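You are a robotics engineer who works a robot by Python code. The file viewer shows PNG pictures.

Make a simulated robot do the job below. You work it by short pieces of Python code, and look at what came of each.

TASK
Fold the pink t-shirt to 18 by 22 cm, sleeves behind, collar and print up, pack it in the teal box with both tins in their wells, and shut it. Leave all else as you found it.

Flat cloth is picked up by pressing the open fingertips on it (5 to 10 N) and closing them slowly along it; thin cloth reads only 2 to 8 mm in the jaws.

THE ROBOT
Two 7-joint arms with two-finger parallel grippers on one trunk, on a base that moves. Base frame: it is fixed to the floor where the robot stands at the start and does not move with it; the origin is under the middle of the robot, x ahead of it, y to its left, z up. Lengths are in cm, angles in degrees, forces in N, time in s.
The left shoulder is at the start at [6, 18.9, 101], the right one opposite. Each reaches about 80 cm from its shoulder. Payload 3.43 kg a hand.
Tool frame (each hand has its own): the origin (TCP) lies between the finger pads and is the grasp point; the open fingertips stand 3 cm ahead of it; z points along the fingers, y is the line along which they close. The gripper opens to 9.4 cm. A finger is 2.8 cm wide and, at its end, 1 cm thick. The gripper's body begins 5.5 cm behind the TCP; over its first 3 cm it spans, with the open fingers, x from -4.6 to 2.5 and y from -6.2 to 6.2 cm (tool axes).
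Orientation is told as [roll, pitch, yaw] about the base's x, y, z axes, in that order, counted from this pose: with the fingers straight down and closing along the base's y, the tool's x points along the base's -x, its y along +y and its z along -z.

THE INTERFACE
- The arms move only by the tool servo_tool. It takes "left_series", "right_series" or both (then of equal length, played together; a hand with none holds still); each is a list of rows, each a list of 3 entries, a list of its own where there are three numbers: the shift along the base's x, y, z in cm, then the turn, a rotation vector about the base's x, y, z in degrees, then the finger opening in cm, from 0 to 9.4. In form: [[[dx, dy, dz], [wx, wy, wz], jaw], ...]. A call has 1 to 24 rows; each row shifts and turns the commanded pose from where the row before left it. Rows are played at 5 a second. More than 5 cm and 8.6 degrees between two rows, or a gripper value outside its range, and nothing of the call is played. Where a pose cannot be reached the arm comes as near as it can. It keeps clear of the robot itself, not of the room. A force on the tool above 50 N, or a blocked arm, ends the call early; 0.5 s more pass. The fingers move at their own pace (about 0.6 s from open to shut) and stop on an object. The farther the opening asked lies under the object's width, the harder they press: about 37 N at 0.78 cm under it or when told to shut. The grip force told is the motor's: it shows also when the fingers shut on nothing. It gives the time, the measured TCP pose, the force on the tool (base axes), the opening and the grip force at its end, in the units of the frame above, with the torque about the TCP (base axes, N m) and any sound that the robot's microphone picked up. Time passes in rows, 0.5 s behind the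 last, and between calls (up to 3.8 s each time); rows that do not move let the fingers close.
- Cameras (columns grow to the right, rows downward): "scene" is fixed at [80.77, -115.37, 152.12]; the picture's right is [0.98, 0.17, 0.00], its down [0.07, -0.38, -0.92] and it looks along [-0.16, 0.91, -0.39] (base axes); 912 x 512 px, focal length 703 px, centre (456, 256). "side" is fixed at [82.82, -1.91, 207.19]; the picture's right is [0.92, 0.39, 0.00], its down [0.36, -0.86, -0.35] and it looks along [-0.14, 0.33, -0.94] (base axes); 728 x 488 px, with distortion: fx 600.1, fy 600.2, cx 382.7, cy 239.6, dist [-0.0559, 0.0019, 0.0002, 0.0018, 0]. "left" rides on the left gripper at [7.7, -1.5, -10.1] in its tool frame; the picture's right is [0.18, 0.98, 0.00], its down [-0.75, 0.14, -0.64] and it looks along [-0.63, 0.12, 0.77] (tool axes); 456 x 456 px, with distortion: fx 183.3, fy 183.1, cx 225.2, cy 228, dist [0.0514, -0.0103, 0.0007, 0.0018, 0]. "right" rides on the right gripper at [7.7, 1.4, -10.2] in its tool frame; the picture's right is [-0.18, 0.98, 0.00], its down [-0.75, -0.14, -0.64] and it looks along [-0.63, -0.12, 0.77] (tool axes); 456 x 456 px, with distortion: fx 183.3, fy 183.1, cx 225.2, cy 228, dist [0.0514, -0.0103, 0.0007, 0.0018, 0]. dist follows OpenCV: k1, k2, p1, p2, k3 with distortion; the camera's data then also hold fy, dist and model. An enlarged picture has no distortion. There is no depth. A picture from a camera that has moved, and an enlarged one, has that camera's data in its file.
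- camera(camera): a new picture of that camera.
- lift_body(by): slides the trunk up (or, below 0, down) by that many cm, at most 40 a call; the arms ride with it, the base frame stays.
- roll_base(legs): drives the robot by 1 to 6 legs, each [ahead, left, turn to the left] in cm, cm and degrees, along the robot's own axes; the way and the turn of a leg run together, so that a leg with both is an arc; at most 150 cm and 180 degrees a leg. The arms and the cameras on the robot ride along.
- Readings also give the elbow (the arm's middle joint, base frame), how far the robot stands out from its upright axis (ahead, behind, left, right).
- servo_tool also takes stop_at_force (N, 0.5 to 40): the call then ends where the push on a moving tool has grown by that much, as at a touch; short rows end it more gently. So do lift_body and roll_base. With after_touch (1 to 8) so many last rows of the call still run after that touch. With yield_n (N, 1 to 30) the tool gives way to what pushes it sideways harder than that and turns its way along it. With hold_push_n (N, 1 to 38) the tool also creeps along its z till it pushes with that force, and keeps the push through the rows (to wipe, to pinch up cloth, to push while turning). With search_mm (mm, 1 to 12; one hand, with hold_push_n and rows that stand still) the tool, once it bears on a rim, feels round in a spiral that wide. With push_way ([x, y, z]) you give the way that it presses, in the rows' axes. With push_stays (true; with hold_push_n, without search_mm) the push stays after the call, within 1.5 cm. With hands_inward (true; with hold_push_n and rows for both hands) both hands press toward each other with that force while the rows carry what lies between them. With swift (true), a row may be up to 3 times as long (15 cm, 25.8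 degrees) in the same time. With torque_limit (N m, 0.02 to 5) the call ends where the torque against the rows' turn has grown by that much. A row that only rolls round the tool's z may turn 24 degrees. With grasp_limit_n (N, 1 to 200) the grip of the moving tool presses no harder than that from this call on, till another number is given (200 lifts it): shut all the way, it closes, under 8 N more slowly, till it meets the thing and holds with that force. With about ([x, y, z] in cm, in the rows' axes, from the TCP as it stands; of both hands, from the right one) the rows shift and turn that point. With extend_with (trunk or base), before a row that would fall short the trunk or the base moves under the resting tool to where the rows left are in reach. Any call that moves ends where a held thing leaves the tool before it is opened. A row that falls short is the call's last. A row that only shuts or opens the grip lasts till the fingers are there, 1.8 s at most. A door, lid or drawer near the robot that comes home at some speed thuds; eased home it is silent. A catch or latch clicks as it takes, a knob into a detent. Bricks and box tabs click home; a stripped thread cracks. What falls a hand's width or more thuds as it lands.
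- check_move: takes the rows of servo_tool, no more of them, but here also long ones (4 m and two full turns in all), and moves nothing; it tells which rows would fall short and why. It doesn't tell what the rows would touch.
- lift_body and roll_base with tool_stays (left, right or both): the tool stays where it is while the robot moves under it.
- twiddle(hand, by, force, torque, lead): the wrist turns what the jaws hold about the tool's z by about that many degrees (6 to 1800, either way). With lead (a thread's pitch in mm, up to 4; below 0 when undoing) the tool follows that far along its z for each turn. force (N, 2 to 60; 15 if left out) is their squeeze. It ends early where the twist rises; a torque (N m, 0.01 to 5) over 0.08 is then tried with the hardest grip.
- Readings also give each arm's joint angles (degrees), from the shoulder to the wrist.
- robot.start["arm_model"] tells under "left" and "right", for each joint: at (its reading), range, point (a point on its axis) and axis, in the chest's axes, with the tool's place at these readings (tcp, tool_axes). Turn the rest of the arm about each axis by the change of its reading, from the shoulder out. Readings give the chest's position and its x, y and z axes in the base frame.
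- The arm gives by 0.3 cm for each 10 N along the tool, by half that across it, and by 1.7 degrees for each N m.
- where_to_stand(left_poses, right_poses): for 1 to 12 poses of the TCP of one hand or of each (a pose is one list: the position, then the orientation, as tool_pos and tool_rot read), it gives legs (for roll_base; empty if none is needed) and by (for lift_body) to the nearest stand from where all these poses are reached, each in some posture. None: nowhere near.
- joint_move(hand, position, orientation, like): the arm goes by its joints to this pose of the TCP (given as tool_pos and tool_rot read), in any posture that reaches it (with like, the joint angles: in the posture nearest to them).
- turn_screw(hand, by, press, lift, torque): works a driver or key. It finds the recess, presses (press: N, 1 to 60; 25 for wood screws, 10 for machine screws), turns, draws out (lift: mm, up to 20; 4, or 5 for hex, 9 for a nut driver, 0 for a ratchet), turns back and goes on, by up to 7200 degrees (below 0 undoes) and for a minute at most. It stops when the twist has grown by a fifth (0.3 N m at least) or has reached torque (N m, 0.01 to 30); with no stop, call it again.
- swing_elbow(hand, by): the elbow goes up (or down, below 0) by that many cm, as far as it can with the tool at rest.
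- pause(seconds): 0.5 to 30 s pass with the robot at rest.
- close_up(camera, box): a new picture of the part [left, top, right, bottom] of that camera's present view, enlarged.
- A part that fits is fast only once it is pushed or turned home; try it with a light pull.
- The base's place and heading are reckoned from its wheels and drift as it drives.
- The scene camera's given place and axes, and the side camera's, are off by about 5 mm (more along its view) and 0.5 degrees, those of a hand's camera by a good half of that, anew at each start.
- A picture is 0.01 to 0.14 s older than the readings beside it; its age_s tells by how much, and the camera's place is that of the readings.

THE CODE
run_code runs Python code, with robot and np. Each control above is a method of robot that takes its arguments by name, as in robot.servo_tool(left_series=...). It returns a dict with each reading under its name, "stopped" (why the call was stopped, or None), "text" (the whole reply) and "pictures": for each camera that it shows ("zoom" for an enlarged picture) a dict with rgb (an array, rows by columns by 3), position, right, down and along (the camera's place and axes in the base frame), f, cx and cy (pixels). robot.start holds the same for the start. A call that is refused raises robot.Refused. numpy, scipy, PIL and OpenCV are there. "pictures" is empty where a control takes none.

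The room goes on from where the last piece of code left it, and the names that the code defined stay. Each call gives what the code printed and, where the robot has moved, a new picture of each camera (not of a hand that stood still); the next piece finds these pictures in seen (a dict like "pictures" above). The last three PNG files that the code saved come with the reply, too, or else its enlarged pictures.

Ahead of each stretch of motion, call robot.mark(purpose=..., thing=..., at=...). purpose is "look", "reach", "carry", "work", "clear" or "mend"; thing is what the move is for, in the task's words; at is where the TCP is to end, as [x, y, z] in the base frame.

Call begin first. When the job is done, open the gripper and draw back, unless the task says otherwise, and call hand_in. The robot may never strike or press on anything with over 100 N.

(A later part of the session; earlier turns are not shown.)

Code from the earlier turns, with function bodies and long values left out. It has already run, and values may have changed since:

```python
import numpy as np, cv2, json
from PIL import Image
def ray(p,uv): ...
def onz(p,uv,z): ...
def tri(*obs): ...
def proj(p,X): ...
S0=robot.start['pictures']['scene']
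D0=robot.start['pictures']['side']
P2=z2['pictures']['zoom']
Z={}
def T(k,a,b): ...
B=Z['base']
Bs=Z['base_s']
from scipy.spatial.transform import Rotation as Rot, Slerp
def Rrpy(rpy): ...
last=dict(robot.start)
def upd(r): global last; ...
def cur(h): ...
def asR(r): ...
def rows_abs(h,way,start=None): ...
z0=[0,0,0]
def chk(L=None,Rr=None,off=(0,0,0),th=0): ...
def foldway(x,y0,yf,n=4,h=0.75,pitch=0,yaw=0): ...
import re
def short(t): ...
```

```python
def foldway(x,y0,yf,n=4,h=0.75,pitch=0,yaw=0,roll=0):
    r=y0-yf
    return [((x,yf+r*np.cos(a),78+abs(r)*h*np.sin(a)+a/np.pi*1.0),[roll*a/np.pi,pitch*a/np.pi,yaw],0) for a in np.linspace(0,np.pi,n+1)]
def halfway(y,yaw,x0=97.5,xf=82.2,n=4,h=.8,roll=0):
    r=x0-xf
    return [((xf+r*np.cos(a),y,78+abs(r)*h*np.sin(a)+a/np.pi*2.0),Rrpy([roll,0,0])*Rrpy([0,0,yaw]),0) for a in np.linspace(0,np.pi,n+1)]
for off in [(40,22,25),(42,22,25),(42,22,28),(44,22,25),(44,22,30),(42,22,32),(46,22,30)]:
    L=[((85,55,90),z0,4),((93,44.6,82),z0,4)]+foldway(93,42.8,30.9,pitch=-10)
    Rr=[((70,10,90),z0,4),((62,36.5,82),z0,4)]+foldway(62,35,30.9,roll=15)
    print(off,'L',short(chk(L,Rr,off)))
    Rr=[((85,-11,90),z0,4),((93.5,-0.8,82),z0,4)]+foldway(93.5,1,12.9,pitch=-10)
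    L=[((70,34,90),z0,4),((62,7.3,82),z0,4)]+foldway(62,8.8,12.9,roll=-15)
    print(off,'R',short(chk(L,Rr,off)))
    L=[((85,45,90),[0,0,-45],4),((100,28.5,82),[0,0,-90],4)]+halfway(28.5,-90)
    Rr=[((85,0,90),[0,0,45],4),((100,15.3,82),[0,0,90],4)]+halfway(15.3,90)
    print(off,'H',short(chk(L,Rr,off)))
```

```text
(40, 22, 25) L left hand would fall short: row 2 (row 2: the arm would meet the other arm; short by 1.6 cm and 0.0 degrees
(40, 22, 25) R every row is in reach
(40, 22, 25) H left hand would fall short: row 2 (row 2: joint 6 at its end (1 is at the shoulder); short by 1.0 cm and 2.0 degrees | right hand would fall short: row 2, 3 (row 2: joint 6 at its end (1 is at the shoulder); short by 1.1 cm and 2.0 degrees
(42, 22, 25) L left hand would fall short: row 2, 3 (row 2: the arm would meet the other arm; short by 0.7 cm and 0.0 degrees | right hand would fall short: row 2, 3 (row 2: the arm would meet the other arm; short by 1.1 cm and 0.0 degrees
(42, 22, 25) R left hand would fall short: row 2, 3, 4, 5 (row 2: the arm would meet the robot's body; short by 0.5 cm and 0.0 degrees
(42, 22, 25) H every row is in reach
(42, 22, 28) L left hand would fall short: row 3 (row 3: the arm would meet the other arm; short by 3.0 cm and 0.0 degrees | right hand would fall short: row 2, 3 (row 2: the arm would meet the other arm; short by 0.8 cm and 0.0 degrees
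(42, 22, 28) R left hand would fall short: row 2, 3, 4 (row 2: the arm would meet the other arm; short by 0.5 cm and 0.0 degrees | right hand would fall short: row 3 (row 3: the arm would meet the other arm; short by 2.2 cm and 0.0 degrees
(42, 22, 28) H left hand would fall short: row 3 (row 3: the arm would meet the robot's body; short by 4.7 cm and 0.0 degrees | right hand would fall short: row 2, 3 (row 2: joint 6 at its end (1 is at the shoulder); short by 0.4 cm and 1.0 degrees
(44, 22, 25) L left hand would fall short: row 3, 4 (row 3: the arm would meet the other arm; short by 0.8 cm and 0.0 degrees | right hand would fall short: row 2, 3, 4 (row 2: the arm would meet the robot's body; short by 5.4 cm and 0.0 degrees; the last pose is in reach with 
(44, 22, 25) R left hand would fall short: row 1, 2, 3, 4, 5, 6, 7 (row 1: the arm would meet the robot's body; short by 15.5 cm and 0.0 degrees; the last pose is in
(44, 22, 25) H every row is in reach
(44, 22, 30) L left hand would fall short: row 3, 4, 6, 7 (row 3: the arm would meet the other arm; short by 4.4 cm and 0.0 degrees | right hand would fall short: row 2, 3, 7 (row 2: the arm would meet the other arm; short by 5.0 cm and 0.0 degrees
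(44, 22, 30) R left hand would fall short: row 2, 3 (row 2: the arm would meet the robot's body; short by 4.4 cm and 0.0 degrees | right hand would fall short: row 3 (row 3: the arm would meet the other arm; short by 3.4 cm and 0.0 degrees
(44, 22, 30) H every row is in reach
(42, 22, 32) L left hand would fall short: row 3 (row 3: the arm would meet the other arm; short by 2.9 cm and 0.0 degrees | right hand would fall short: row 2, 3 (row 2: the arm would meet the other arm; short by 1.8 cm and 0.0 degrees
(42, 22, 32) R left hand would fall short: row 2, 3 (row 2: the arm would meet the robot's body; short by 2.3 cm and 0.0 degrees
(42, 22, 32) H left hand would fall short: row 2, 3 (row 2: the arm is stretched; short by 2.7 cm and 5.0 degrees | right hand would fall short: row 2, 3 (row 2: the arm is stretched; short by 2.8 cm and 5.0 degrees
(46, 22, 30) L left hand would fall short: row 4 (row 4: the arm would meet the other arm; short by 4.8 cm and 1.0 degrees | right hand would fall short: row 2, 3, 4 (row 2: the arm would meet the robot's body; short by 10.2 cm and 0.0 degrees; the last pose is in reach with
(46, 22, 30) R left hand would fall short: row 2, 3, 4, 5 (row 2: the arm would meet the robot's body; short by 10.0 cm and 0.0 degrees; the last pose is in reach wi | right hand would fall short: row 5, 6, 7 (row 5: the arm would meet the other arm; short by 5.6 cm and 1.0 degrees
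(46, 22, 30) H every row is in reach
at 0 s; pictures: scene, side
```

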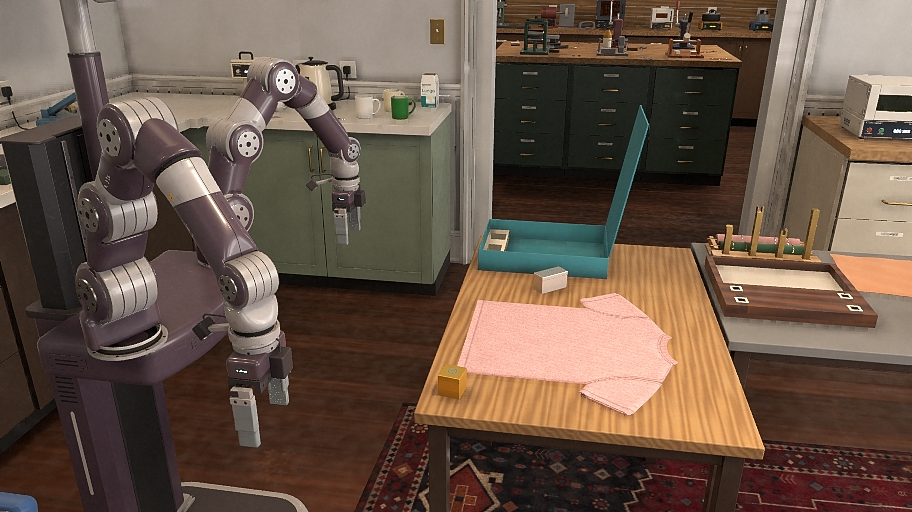

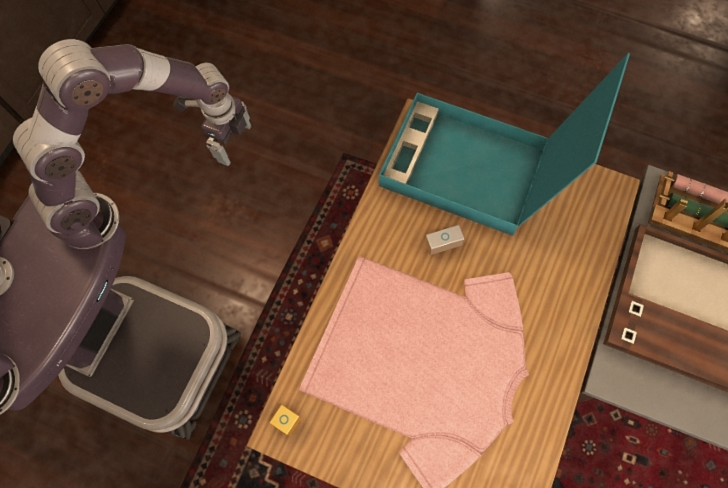

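```python
def tst(off,m=0):
    L=[((85,55,90),z0,4),((93,44.6,82),z0,4),((93,44.6,78),z0,4)]+foldway(93,42.8,30.9,pitch=-15)
    Rr=[((68,15,90),z0,4),((62,35+m,81),[5,0,0],4),((62,37+m,78),z0,4)]+foldway(62,35+m,30.9,roll=20)
    a=short(chk(L,Rr,off))
    return a
for x in [35,36.5,38,39.5]:
    for z in [18,21,24,27,30]:
        print((x,z),[re.sub('hand would fall short|the arm would meet','',tst((x,22,z),m))[:70] for m in (0,2)])
```

```text
(35, 18) ['every row is in reach', 'left : row 3 (row 3:  the other arm; short by 3.1 cm and 0.0 degrees']
(35, 21) ['left : row 3 (row 3:  the other arm; short by 1.9 cm and 0.0 degrees', 'left : row 3 (row 3:  the other arm; short by 3.1 cm and 0.0 degrees']
(35, 24) ['every row is in reach', 'left : row 3, 4 (row 3:  the other arm; short by 4.0 cm and 0.0 degree']
(35, 27) ['left : row 3, 4 (row 3:  the other arm; short by 1.5 cm and 0.0 degree', 'left : row 3, 4 (row 3:  the other arm; short by 2.1 cm and 0.0 degree']
(35, 30) ['left : row 3, 4, 8 (row 3: the arm is stretched; short by 3.8 cm and 0', 'left : row 3, 4, 8 (row 3: the arm is stretched; short by 3.8 cm and 0']
(36.5, 18) ['every row is in reach', 'left : row 3 (row 3:  the other arm; short by 3.1 cm and 0.0 degrees']
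(36.5, 21) ['every row is in reach', 'left : row 3 (row 3:  the other arm; short by 3.1 cm and 0.0 degrees']
(36.5, 24) ['every row is in reach', 'left : row 3, 4 (row 3:  the other arm; short by 2.0 cm and 0.0 degree']
(36.5, 27) ['every row is in reach', 'left : row 3 (row 3:  the other arm; short by 2.1 cm and 0.0 degrees']
(36.5, 30) ['left : row 3, 4, 8 (row 3: the arm is stretched; short by 1.8 cm and 0', 'left : row 3, 4, 8 (row 3:  the other arm; short by 2.1 cm and 0.0 deg']
(38, 18) ['every row is in reach', 'left : row 3 (row 3:  the other arm; short by 3.1 cm and 0.0 degrees']
(38, 21) ['every row is in reach', 'left : row 3 (row 3:  the other arm; short by 2.0 cm and 0.0 degrees']
(38, 24) ['every row is in reach', 'left : row 3 (row 3:  the other arm; short by 3.1 cm and 0.0 degrees']
(38, 27) ['every row is in reach', 'left : row 3, 5 (row 3:  the other arm; short by 2.1 cm and 0.0 degree']
(38, 30) ['left : row 3, 4, 5 (row 3:  the other arm; short by 1.3 cm and 0.0 deg', 'left : row 3 (row 3:  the other arm; short by 2.1 cm and 0.0 degrees |']
(39.5, 18) ['every row is in reach', 'left : row 3 (row 3:  the other arm; short by 2.0 cm and 0.0 degrees']
(39.5, 21) ['every row is in reach', 'left : row 3 (row 3:  the other arm; short by 3.1 cm and 0.0 degrees']
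(39.5, 24) ['every row is in reach', 'left : row 3 (row 3:  the other arm; short by 2.1 cm and 0.0 degrees']
(39.5, 27) ['left : row 3, 4 (row 3:  the other arm; short by 2.1 cm and 0.0 degree', 'left : row 3, 5 (row 3:  the other arm; short by 2.1 cm and 0.0 degree']
(39.5, 30) ['left : row 4 (row 4:  the other arm; short by 1.2 cm and 0.0 degrees |', 'every row is in reach']
at 0 s; pictures: scene, side
```

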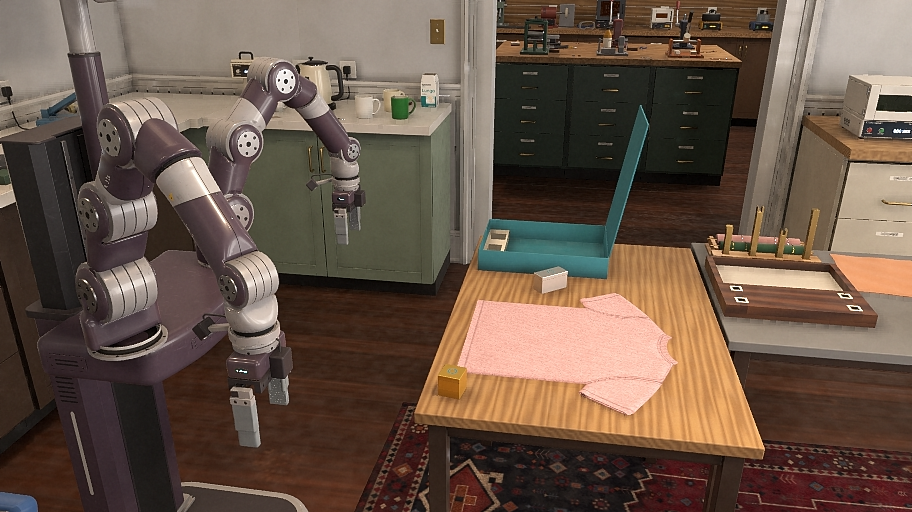

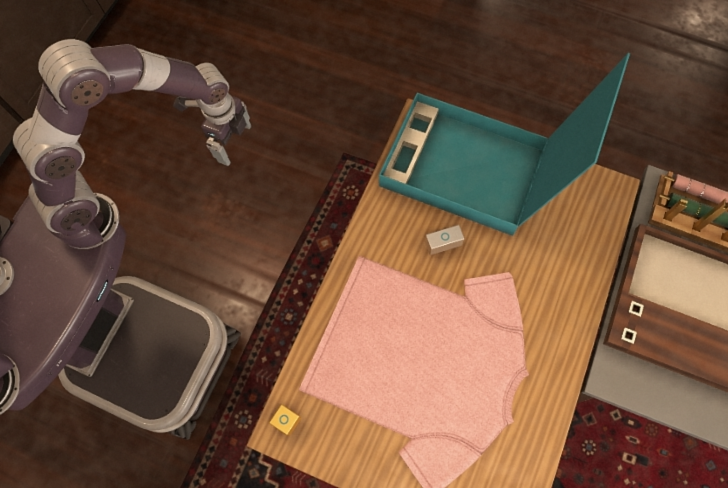

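```python
def tst(off,th,m=0,side=1):
    def mir(w): return [((q[0],43.8-q[1],q[2]),[-r[0],r[1],-r[2]],j) for q,r,j in w]
    F=[((85,55,90),z0,4),((93,44.6,82),z0,4),((93,44.6,78),z0,4)]+foldway(93,42.8,30.9,pitch=-15)+[((91,13,83),[0,-20,0],3)]
    N=[((68,15,90),z0,4),((62,35+m,81),[5,0,0],4),((62,37+m,78),z0,4)]+foldway(62,35+m,30.9,roll=20)+[((62,22,83),[20,0,0],3)]
    return short(chk(F,N,off,th) if side>0 else chk(mir(N),mir(F),off,th))
f=lambda s: re.sub('hand would fall short|the arm would meet|every row is in ','',s)[:60]
for off,th in [((38,26,20),0),((38,27,20),-5),((38,26,20),-10),((37,28,20),-12),((38,28,15),-10)]:
    print(off,th,[f(tst(off,th,m)) for m in (0,2,4)])
for off,th in [((38,19,20),0),((38,20,20),8),((38,20,20),12),((37,19,20),15),((39,21,20),15)]:
    print(off,th,[f(tst(off,th,m,-1)) for m in (0,2,4)])
```

```text
(38, 26, 20) 0 ['left : row 5, 6, 7, 8, 9 (row 5:  the other arm; short by 6.', 'reach', 'left : row 3, 4 (row 3:  the other arm; short by 2.0 cm and ']
(38, 27, 20) -5 ['left : row 6, 7, 8 (row 6:  the other arm; short by 8.5 cm a', 'reach', 'left : row 3 (row 3:  the other arm; short by 2.1 cm and 0.0']
(38, 26, 20) -10 ['reach', 'reach', 'reach']
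(37, 28, 20) -12 ['left : row 7, 8 (row 7:  the other arm; short by 5.5 cm and ', 'reach', 'reach']
(38, 28, 15) -10 ['left : row 7, 8 (row 7:  the other arm; short by 0.5 cm and ', 'reach', "right : row 6, 7 (row 6:  the robot's body; short by 2.8 cm "]
(38, 19, 20) 0 ['reach', 'left : row 3 (row 3:  the other arm; short by 1.7 cm and 2.0', 'left : row 3 (row 3:  the other arm; short by 3.6 cm and 5.0']
(38, 20, 20) 8 ['reach', 'reach', 'reach']
(38, 20, 20) 12 ['reach', 'left : row 3 (row 3:  the other arm; short by 0.9 cm and 1.0', 'left : row 3, 4 (row 3:  the other arm; short by 2.4 cm and ']
(37, 19, 20) 15 ['reach', 'reach', "left : row 3, 4 (row 3:  the robot's body; short by 2.0 cm a"]
(39, 21, 20) 15 ["left : row 2, 3, 4, 5 (row 2:  the robot's body; short by 1.", "left : row 2, 3, 4, 5 (row 2:  the robot's body; short by 2.", "left : row 2, 3, 4, 5 (row 2:  the robot's body; short by 3."]
at 0 s; pictures: scene, side
```

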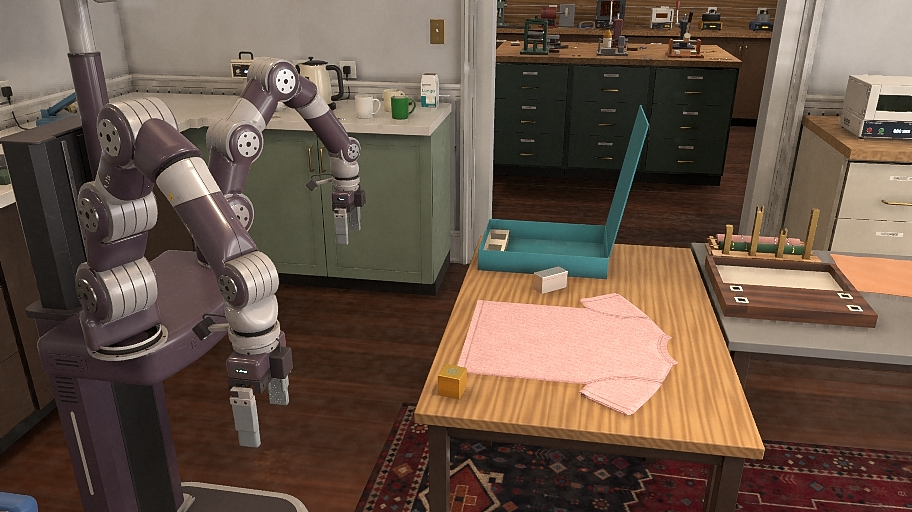

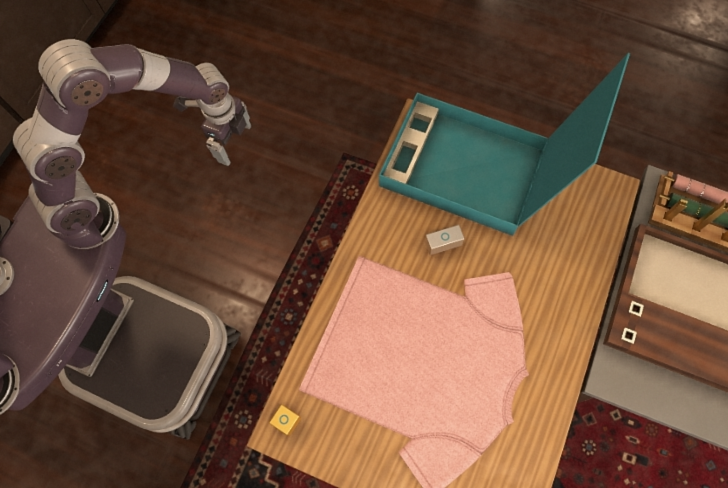

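```python
from scipy.interpolate import PchipInterpolator, CubicSpline
from scipy.spatial.transform import RotationSpline
def show(r,hs=('left','right')):
    print('t',r.get('time_s'),'stopped',r.get('stopped'),'base',r.get('robot x, y, heading'),'chest z',r.get('chest position',[0,0,0])[2])
    for h in hs:
        if h+'_tool_pos' in r: print(' ',h,r[h+'_tool_pos'],r[h+'_tool_rot'],'F',r[h+'_contact_force'],'T',r[h+'_wrist_torque'],'w',r[h+'_grip_width'],'g',r[h+'_finger_force'],'q',r[h+'_joint angles'])
    known=('time_s','left_','right_','trunk travel','robot x','stands out','chest ')
    for l in r['text'].split('\n'):
        if l and not l.startswith(known): print('  >',l)
def leg_to(x,y,th):
    bx,by,bt=last['robot x, y, heading']
    d=np.array([x-bx,y-by]);dt=th-bt;a=np.radians(bt+dt/2)
    k=1 if abs(dt)<1e-3 else (np.radians(dt)/2)/np.sin(np.radians(dt)/2)
    return [float(k*(np.cos(a)*d[0]+np.sin(a)*d[1])),float(k*(-np.sin(a)*d[0]+np.cos(a)*d[1])),float(dt)]
robot.mark(purpose='reach',thing='pink t-shirt',at=[93,44.6,80])
r=upd(robot.lift_body(by=20));show(r)
r=upd(robot.roll_base(legs=[leg_to(38,26,-9)]));show(r)
```

```text
t 3.0 stopped None base [0.13, 0.18, 0.1] chest z 120.95
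  left [23.75, 49.64, 107.52] [-0.2, 0.5, 0.2] F [0.1, 0.1, 0.0] T [-0.01, 0.0, -0.01] w 9.41 g 0.0 q [59.9, 19.2, 12.7, 111.2, -0.5, 37.3, -59.3]
  right [37.98, -34.5, 110.99] [0.2, 0.5, -0.1] F [-0.1, 0.5, -0.2] T [-0.07, -0.01, 0.0] w 9.41 g 0.0 q [26.2, 19.2, 4.5, 113.6, 0.0, 43.1, -26.1]
t 6.4 stopped None base [37.27, 25.36, -9.6] chest z 121.3
  left [68.97, 69.87, 107.74] [-0.2, 0.4, -9.3] F [-0.3, 0.4, 0.4] T [-0.04, -0.03, 0.0] w 9.41 g 0.1 q [59.5, 21.7, 12.6, 108.9, -0.7, 37.8, -58.8]
  right [68.98, -15.48, 111.18] [0.2, 0.3, -9.7] F [-0.1, 0.4, 0.1] T [-0.05, -0.01, 0.0] w 9.41 g 0.0 q [24.4, 20.0, 4.5, 112.9, -0.7, 43.2, -23.8]
at 6 s; pictures: scene, right, left, side
```

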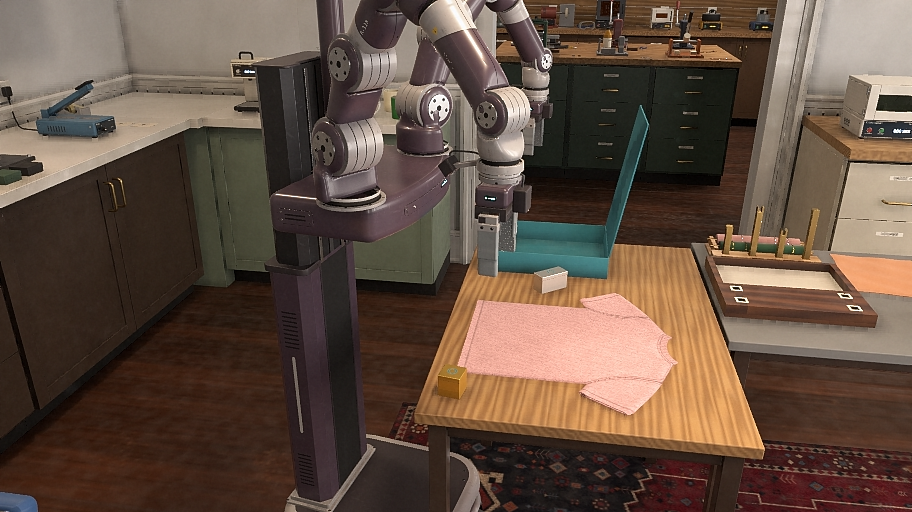

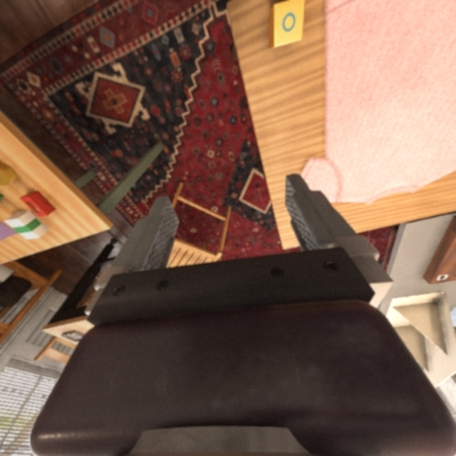

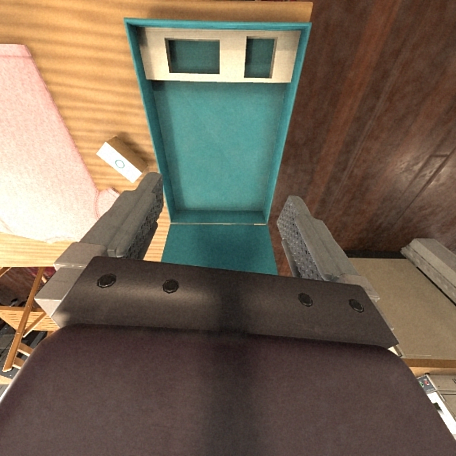

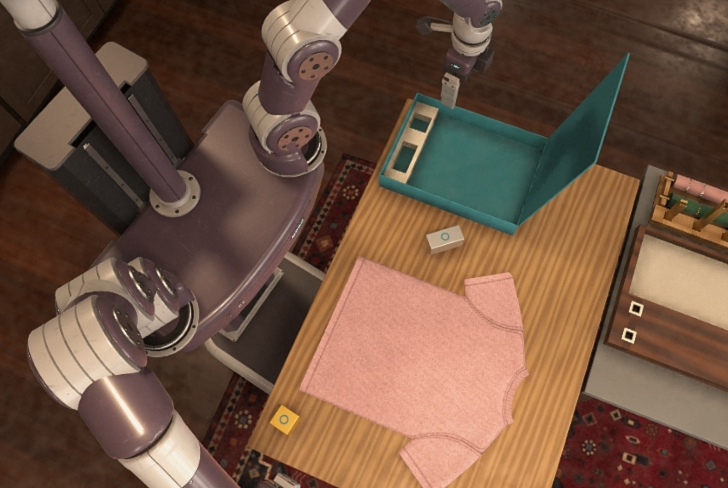

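```python
def traj(h,way,n,ts=None,start=None,j0=None,ease=True):
    p0,R0_=start if start is not None else cur(h)
    if j0 is None: j0=jaw[h]
    P=[p0]+[np.array(w[0],float) for w in way];Rs=[R0_]+[asR(w[1]) for w in way];J=[j0]+[w[2] for w in way]
    if ts is None:
        d=[max(np.linalg.norm(P[i+1]-P[i])/5,(Rs[i+1]*Rs[i].inv()).magnitude()*57.3/8.6,1e-3) for i in range(len(way))]
        ts=np.cumsum(d)/np.sum(d)
    ts=np.r_[0,ts]
    u=np.arange(1,n+1)/n
    if ease:
        a=min(0.25,2.5/n); v=1/(1-a)
        u=np.where(u<a,v*u*u/(2*a),np.where(u>1-a,1-v*(1-u)**2/(2*a),v*(u-a/2)))
    u=np.clip(u,0,ts[-1])
    Pp=PchipInterpolator(ts,np.array(P))(u);Jj=np.interp(u,ts,J)
    Rr=Slerp(ts,Rot.concatenate(Rs))(u)
    return [(Pp[i],Rr[i],float(np.clip(Jj[i],0,9.4))) for i in range(n)]
jaw={'left':9.4,'right':9.4}
def mx(rows): return max(np.linalg.norm(r[0]) for r in rows).round(2),max(np.linalg.norm(r[1]) for r in rows).round(2)
def check(L=None,R=None):
    kw={}
    if L: kw['left_series']=rows_abs('left',L)
    if R: kw['right_series']=rows_abs('right',R)
    print({k:mx(v) for k,v in kw.items()},robot.check_move(**kw)['text'])
def play(L=None,R=None,quiet=False,**o):
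    kw={}
    if L: kw['left_series']=rows_abs('left',L)
    if R: kw['right_series']=rows_abs('right',R)
    r=upd(robot.servo_tool(**kw,**o))
    if L: jaw['left']=L[-1][2]
    if R: jaw['right']=R[-1][2]
    if not quiet: show(r,[h for h,w in (('left',L),('right',R)) if w])
    return r
La=traj('left',[((84,49,96),[0,0,-3],6),((93,44.7,81),z0,4)],18)
Ra=traj('right',[((66,15,95),[0,0,-3],6),((62,36.4,81),z0,4)],18)
check(La,Ra)
F=[((93,44.7,78),z0,4)]+foldway(93,42.8,30.9,pitch=-15)
N=[((62,36.4,78),z0,4)]+foldway(62,34.8,30.9,roll=35)
check(La+F,Ra+N)
```

```text
{'left_series': (np.float64(3.33), np.float64(0.67)), 'right_series': (np.float64(3.92), np.float64(0.76))} every row is in reach
{'left_series': (np.float64(8.89), np.float64(3.75)), 'right_series': (np.float64(3.92), np.float64(8.75))} every row is in reach
at 6 s; pictures: scene, side
```

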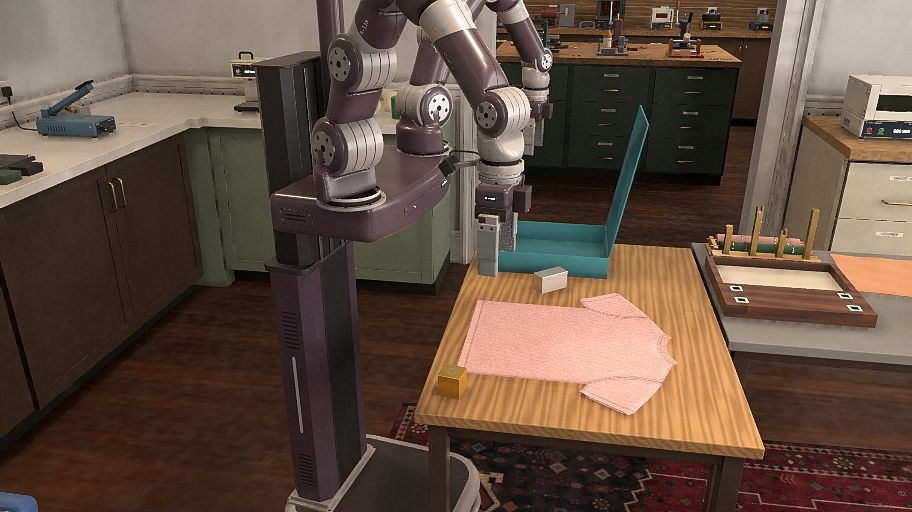

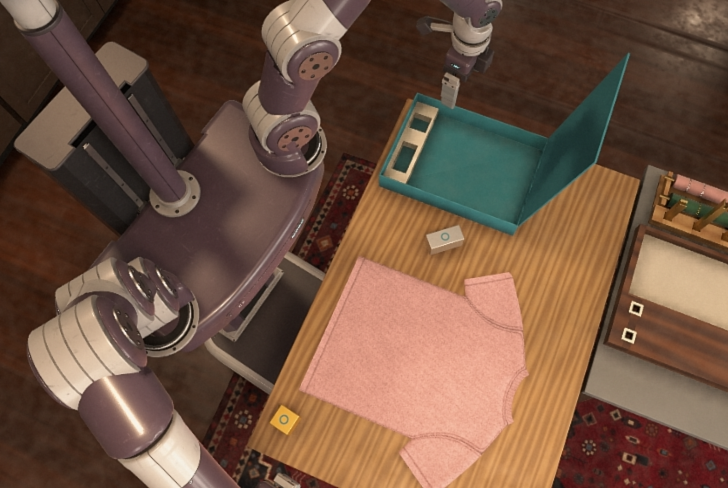

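```python
def zoom(cam,box,name):
    p=robot.close_up(camera=cam,box=[int(v) for v in box])['pictures']['zoom'];Z[name]=p
    Image.fromarray(p['rgb']).save(name+'.png');return p
robot.mark(purpose='reach',thing='pink t-shirt: left sleeve and left hem corner',at=[93,44.7,78])
r=play(La,Ra)
zoom('scene',[440,240,700,386],'a');zoom('side',[290,200,560,380],'b')
```

```text
t 11.6 stopped None base [37.26, 25.35, -9.6] chest z 121.31
  left [93.14, 44.76, 80.87] [0.2, -0.1, 0.0] F [0.0, -0.2, 0.1] T [0.03, -0.01, 0.0] w 4.0 g 0.0 q [12.8, 74.4, 12.8, 64.1, 0.2, 29.1, -3.4]
  right [62.22, 36.42, 80.85] [0.1, 0.0, 0.2] F [-0.3, 0.1, 0.1] T [-0.01, -0.05, 0.0] w 3.96 g 0.2 q [-63.9, 63.2, 19.8, 86.1, 1.2, 11.4, 52.9]
  > left joints allow a turn about the tool's z of: [170.0, -170.0]
  > right joints allow a turn about the tool's z of: [110.0, -220.0]
at 12 s; pictures: scene, right, left, side, a.png, b.png
```

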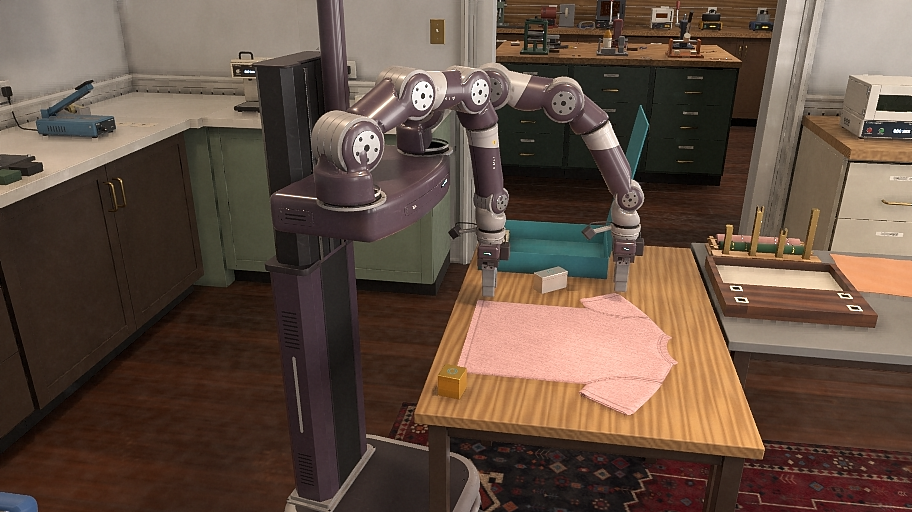

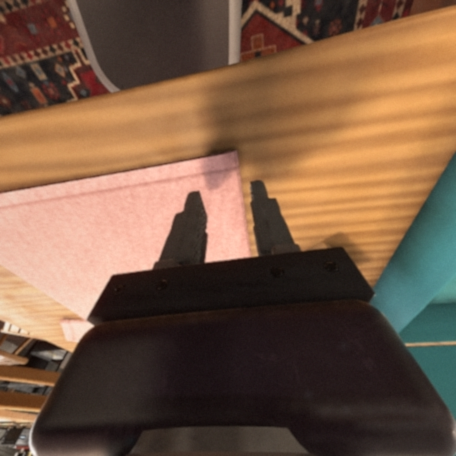

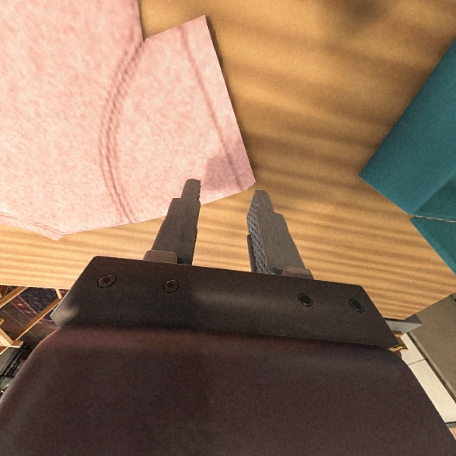

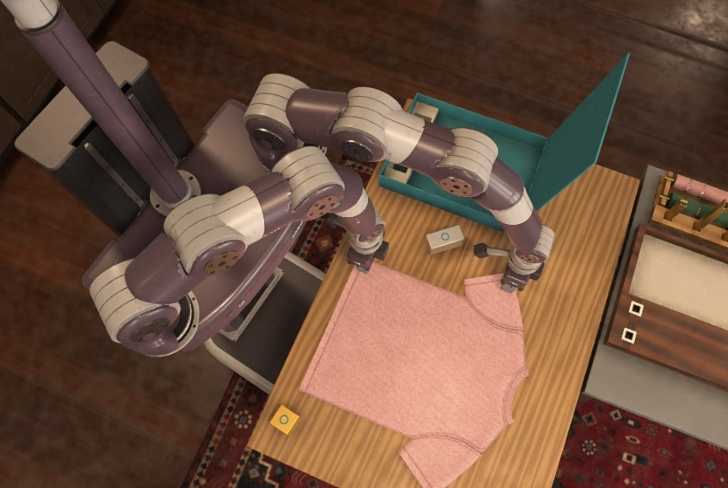

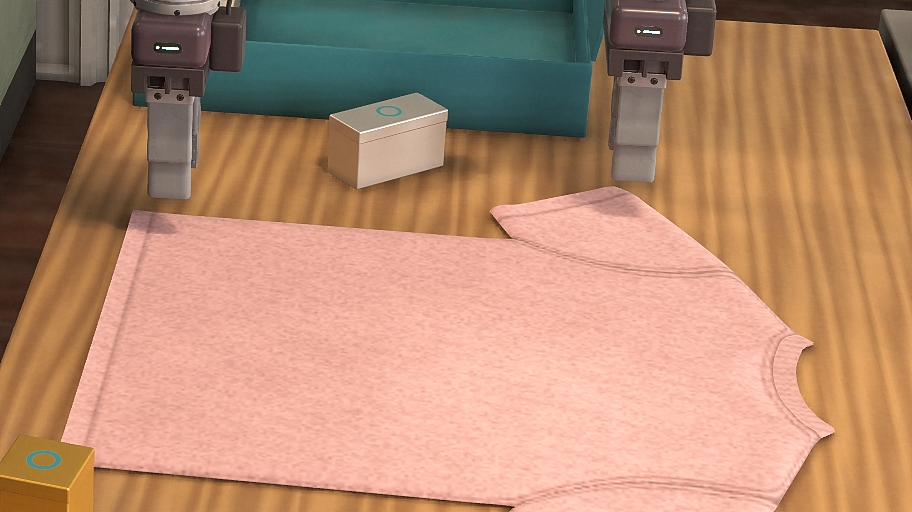

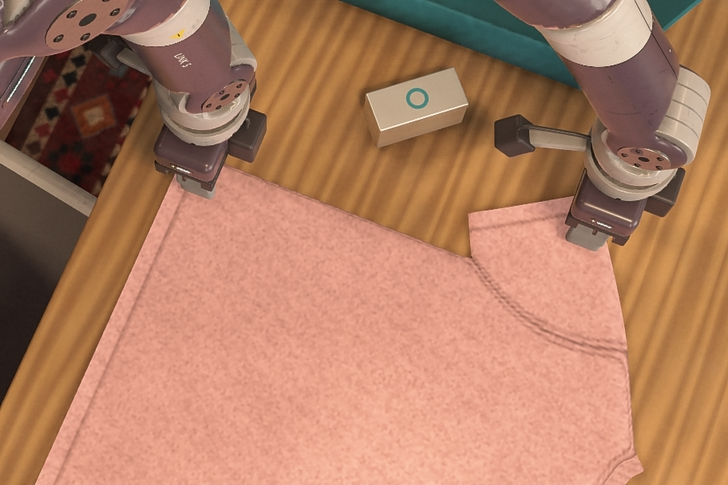

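```python
sl,sr=seen['left'],seen['right']
print('left cam: outer corner',onz(sl,(254,184),75.2),'inner',onz(sl,(206,15),75.2),'pit',onz(sl,(143,39),75.2))
print('right cam: hem corner',onz(sr,(237,151),75.2),'side',onz(sr,(249,255),75.2),'hem',onz(sr,(0,194),75.2))
print('finger R', tri((Z['a'],(169,198)),(Z['b'],(195,194))))
print('finger L', tri((Z['a'],(634,181)),(Z['b'],(583,246))))
for h,s in (('left',sl),('right',sr)):
    p,R=cur(h)
    print(h,proj(s,[p+R.apply([-1.4,-2,-3]),p+R.apply([-1.4,2,-3])]))
```

```text
left cam: outer corner [92.75 47.39 75.2 ] inner [83.46 41.79 75.2 ] pit [85.07 38.25 75.2 ]
right cam: hem corner [59.5  37.89 75.2 ] side [72.55 37.63 75.2 ] hem [59.6  15.43 75.2 ]
finger R (array([62.45, 33.93, 78.39]), [0.2263882851444774, 0.22638828514448214])
finger L (array([93.74, 42.35, 78.32]), [0.375097101434579, 0.3750971014345495])
left [[203.54 178.06]
 [254.14 186.85]]
right [[197.53 187.39]
 [247.99 178.62]]
at 12 s; pictures: none, as the robot has not moved
```

```python
L=traj('left',[((92.5,44.1,78.4),z0,4)],4);R=traj('right',[((61.6,35.9,78.4),z0,4)],4)
r=play(L,R)
still=lambda j,n:[[[0,0,0],[0,0,0],j]]*n
r=upd(robot.servo_tool(left_series=still(4,4),right_series=still(4,4),hold_push_n=7));show(r)
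def closing(j0,d,n,frac=0.5,jend=0.4):
    js=np.linspace(j0,jend,n+1)[1:];s=(j0-jend)/n*frac
    return [[[float(d[0]*s),float(d[1]*s),0],[0,0,0],float(j)] for j in js[:-1]]+[[[float(d[0]*s),float(d[1]*s),0],[0,0,0],0]]+still(0,2)
robot.mark(purpose='work',thing='pink t-shirt: pinch left side',at=[92.5,42.3,77.8])
r=upd(robot.servo_tool(left_series=closing(4,(0,-1),9),right_series=closing(4,(0,-1),9),hold_push_n=7));show(r)
jaw={'left':0,'right':0}
zoom('scene',[440,240,700,386],'a');zoom('left',[130,90,330,290],'b');zoom('right',[130,90,330,290],'c')
```

```text
t 12.9 stopped None base [37.26, 25.35, -9.6] chest z 121.31
  left [92.57, 44.08, 78.36] [-0.2, 0.1, 0.0] F [0.0, -0.2, -0.1] T [0.03, 0.02, 0.0] w 4.0 g 0.0 q [12.1, 78.2, 13.0, 61.6, 0.9, 27.9, -3.3]
  right [61.59, 35.95, 78.42] [0.1, -0.1, -0.3] F [-0.1, 0.3, 0.4] T [-0.03, -0.01, 0.01] w 3.96 g 0.1 q [-64.3, 66.6, 20.7, 84.1, 1.2, 9.0, 53.8]
  > left joints allow a turn about the tool's z of: [170.0, -170.0]
  > right joints allow a turn about the tool's z of: [110.0, -230.0]
t 14.0 stopped None base [37.26, 25.35, -9.6] chest z 121.32
  left [92.52, 44.08, 77.59] [-0.1, 0.1, 0.0] F [-0.3, 0.2, 3.3] T [0.05, 0.04, 0.01] w 4.0 g 0.1 q [12.1, 79.7, 12.8, 60.3, 0.8, 27.8, -3.2]
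  right [61.5, 35.93, 77.67] [0.2, -0.1, -0.3] F [0.6, 0.7, 2.1] T [-0.07, 0.0, 0.02] w 3.96 g 0.0 q [-64.3, 68.0, 20.7, 83.0, 1.1, 8.7, 53.9]
  > left joints allow a turn about the tool's z of: [170.0, -170.0]
  > right joints allow a turn about the tool's z of: [110.0, -230.0]
t 16.5 stopped None base [37.26, 25.36, -9.6] chest z 121.32
  left [92.63, 42.35, 77.56] [-0.2, -0.1, 0.0] F [0.4, 1.7, 5.6] T [0.02, 0.07, -0.02] w 0.39 g 26.0 q [10.0, 79.8, 12.8, 60.1, 1.0, 27.7, -1.3]
  right [61.55, 34.23, 77.6] [0.1, -0.2, -0.3] F [0.0, 2.4, 7.4] T [-0.06, 0.05, 0.0] w 0.3 g 36.8 q [-62.7, 66.9, 22.0, 85.3, 1.3, 6.2, 52.1]
  > left joints allow a turn about the tool's z of: [170.0, -170.0]
  > right joints allow a turn about the tool's z of: [120.0, -240.0]
at 17 s; pictures: scene, right, left, side, a.png, b.png, c.png
```

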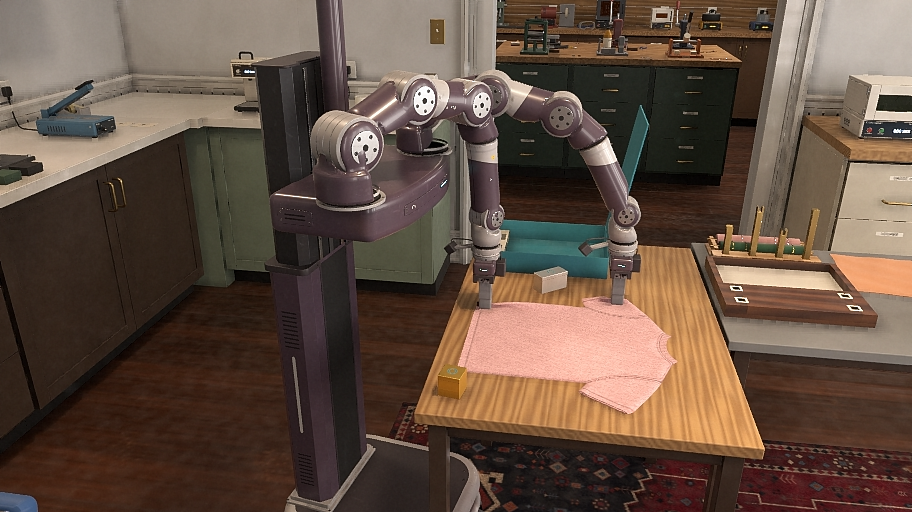

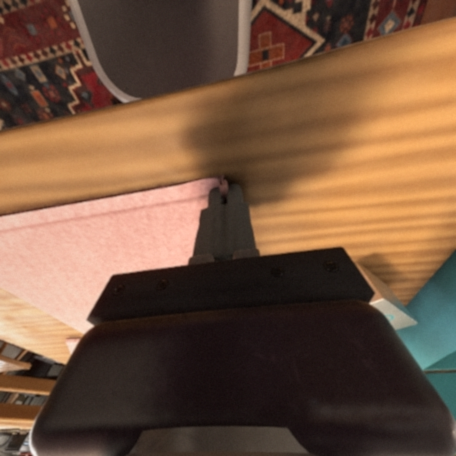

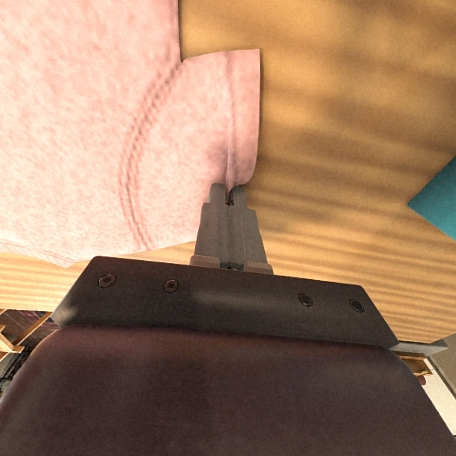

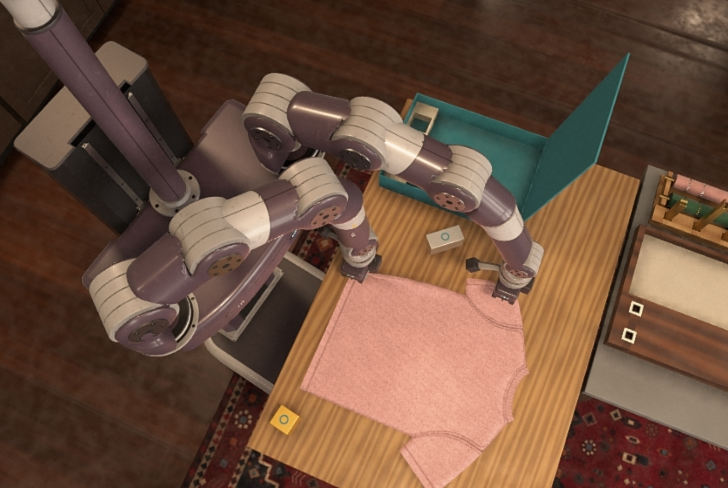

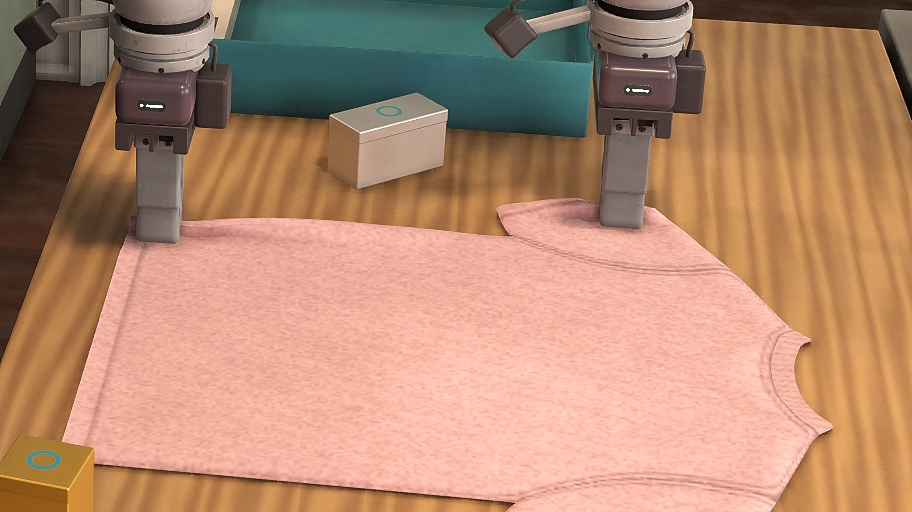

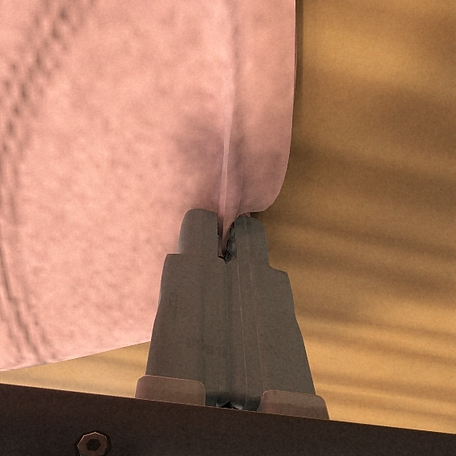

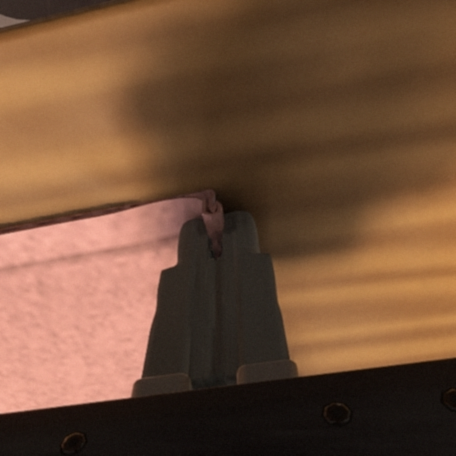

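```python
def ortho(p,xr=(54,110),yr=(-8,52),z=75.2,s=14,name=None,grid=True,off=(0,0)):
    xs=np.arange(xr[0],xr[1],1/s);ys=np.arange(yr[1],yr[0],-1/s)
    X,Y=np.meshgrid(xs,ys)
    uv=proj(p,np.stack([X.ravel()+off[0],Y.ravel()+off[1],np.full(X.size,z)],1)).reshape(X.shape+(2,)).astype(np.float32)
    im=cv2.remap(p['rgb'],uv[...,0],uv[...,1],cv2.INTER_CUBIC)
    raw=im.copy()
    if grid:
        o=im.copy()
        for x in range(int(np.ceil(xr[0]/5))*5,int(xr[1])+1,5):
            c=int(round((x-xr[0])*s));cv2.line(o,(c,0),(c,im.shape[0]),(0,0,255),1)
        for y in range(int(np.ceil(yr[0]/5))*5,int(yr[1])+1,5):
            c=int(round((yr[1]-y)*s));cv2.line(o,(0,c),(im.shape[1],c),(0,0,255),1)
        im=cv2.addWeighted(im,.7,o,.3,0)
        for x in range(int(np.ceil(xr[0]/5))*5,int(xr[1])+1,5): cv2.putText(im,str(x),(int((x-xr[0])*s)+2,12),0,.4,(255,255,255),1)
        for y in range(int(np.ceil(yr[0]/5))*5,int(yr[1])+1,5): cv2.putText(im,str(y),(2,int((yr[1]-y)*s)-2),0,.4,(255,255,255),1)
    if name: Image.fromarray(im).save(name+'.png')
    return raw,xs,ys
def top(name='top',xr=(54,110),yr=(-8,52),z=75.2,s=14,cam='side'):
    c=proj(D0 if cam=='side' else S0,[[x,y,z] for x in xr for y in yr])
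    W,H=(728,488) if cam=='side' else (912,512)
    box=[max(0,c[:,0].min()),max(0,c[:,1].min()),min(W,c[:,0].max()),min(H,c[:,1].max())]
    p=robot.close_up(camera=cam,box=[int(v) for v in box])['pictures']['zoom'];Z[name]=p
    return ortho(p,xr,yr,z,s,name,off=(0.4,0) if cam=='side' else (-0.4,-0.2))
def pinkmask(raw):
    a=raw.astype(float)+1
    m=((a[...,2]/a[...,1]>0.78)&(a[...,0]/a[...,1]>1.17)&(a[...,0]>110)&(a[...,2]/a[...,1]<1.1)).astype(np.uint8)
    m=cv2.morphologyEx(m,cv2.MORPH_OPEN,np.ones((3,3)));m=cv2.morphologyEx(m,cv2.MORPH_CLOSE,np.ones((7,7)))
    n,l,st,_=cv2.connectedComponentsWithStats(m)
    return l==1+np.argmax(st[1:,4])
def edges(t,xq=(),yq=()):
    raw,xs,ys=t;m=pinkmask(raw)
    for x in xq:
        i=np.where(m[:,np.argmin(abs(xs-x))])[0]
        if len(i): print('x',x,'y %.1f..%.1f  w %.1f'%(ys[i[-1]],ys[i[0]],ys[i[0]]-ys[i[-1]]))
    for y in yq:
        i=np.where(m[np.argmin(abs(ys-y))])[0]
        if len(i): print('y',y,'x %.1f..%.1f  l %.1f'%(xs[i[0]],xs[i[-1]],xs[i[-1]]-xs[i[0]]))
    pts=np.stack([xs[np.where(m)[1]],ys[np.where(m)[0]]],1).astype(np.float32)
    print('minrect',np.round(np.hstack(cv2.minAreaRect(pts)),1))
print('before');edges(ortho(P2,off=(0.4,0)),(62,70,80,104),(10,22,30))
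t=top();print('now');edges(t,(62,70,80,104),(10,22,30))
```

```text
before
x 62 y 5.2..38.2  w 33.0
x 70 y 5.2..38.4  w 33.1
x 80 y 5.3..38.4  w 33.1
x 104 y 16.2..28.0  w 11.8
y 10 x 59.6..101.3  l 41.6
y 22 x 59.6..102.9  l 43.3
y 30 x 59.5..102.7  l 43.2
minrect [82.  22.5 45.  50.8  0.5]
now
x 62 y 5.5..35.6  w 30.1
x 70 y 5.6..37.1  w 31.4
x 80 y 5.7..38.6  w 32.9
x 104 y 16.7..28.4  w 11.6
y 10 x 59.7..101.0  l 41.3
y 22 x 59.5..102.9  l 43.4
y 30 x 59.4..102.8  l 43.4
minrect [81.9 20.8 44.9 47.3  0.8]
at 17 s; pictures: top.png
```

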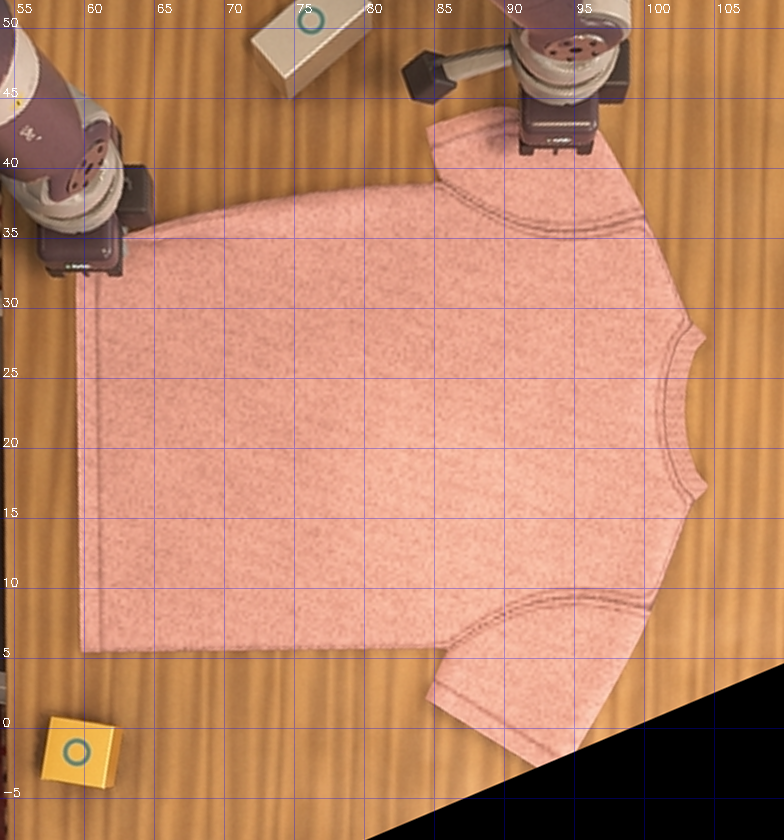

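```python
def tipof(h):
    p,R=cur(h);return p+R.apply([0,0,-3])
def tcp(tip,R): return np.array(tip,float)-asR(R).apply([0,0,-3])
def arc(h,end,Rend,hgt,n,j=0):
    t0=tipof(h);R0_=cur(h)[1];end=np.array(end,float);sl=Slerp([0,1],Rot.concatenate([R0_,asR(Rend)]));out=[]
    for i in range(1,n+1):
        u=i/n;u=0.5*u+0.5*(0.5-0.5*np.cos(np.pi*u));a=np.pi*u;s=0.5-0.5*np.cos(a)
        t=t0+(end-t0)*s;t[2]+=hgt*np.sin(a);Rr=sl(s)
        out.append((tcp(t,Rr),Rr,j))
    return out
L=arc('left',(92.7,19.7,76.4),[15,-18,0],7.5,16);R=arc('right',(61.6,27.0,76.2),[35,0,0],2.4,16)
check(L,R)
```

```text
{'left_series': (np.float64(2.95), np.float64(2.92)), 'right_series': (np.float64(1.14), np.float64(4.34))} every row is in reach
at 17 s; pictures: scene, side
```

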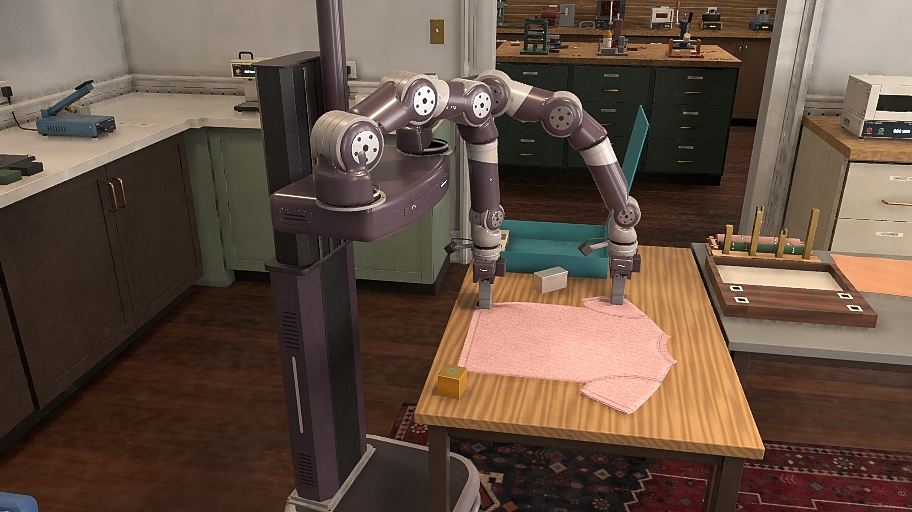

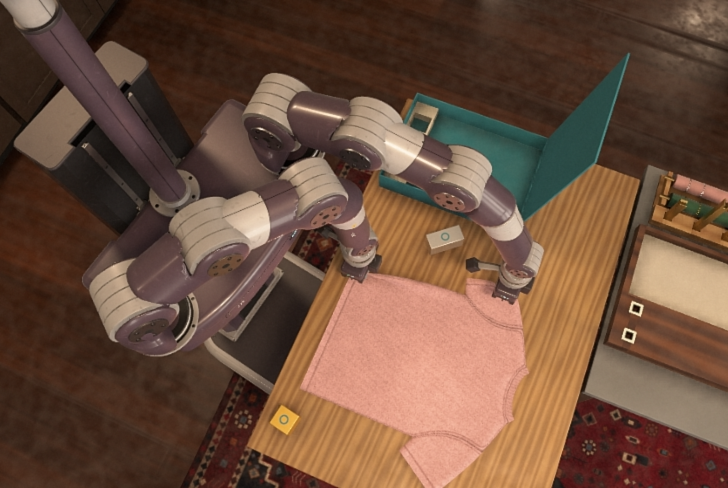

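```python
robot.mark(purpose='work',thing='pink t-shirt: fold left side and sleeve onto the back',at=[float(v) for v in L[-1][0]])
r=play(L,R)
t=top();edges(t,(62,70,80,100),(10,22,30));zoom('scene',[440,270,700,416],'a')
```

```text
t 20.2 stopped None base [37.26, 25.35, -9.6] chest z 120.9
  left [91.74, 18.9, 78.9] [14.8, -17.8, 0.2] F [0.0, 0.1, -0.2] T [-0.02, 0.03, 0.0] w 0.39 g 25.2 q [-25.7, 80.2, 17.8, 47.9, -39.9, 35.3, 71.1]
  right [61.62, 25.25, 78.42] [34.5, 0.3, 0.2] F [0.0, -0.3, 0.1] T [-0.03, -0.03, -0.02] w 0.3 g 36.6 q [-31.6, 35.9, 86.7, 58.1, 111.7, 34.3, -89.9]
  > left joints allow a turn about the tool's z of: [240.0, -110.0]
  > right joints allow a turn about the tool's z of: [170.0, -80.0]
x 62 y 5.5..30.8  w 25.3
x 70 y 5.6..26.2  w 20.6
x 80 y 5.7..18.9  w 13.2
x 100 y 7.4..30.9  w 23.6
y 10 x 59.7..101.0  l 41.3
y 22 x 57.6..102.7  l 45.1
y 30 x 59.6..102.7  l 43.1
minrect [79.2 14.1 33.7 50.4 90. ]
at 20 s; pictures: scene, right, left, side, top.png, a.png
```

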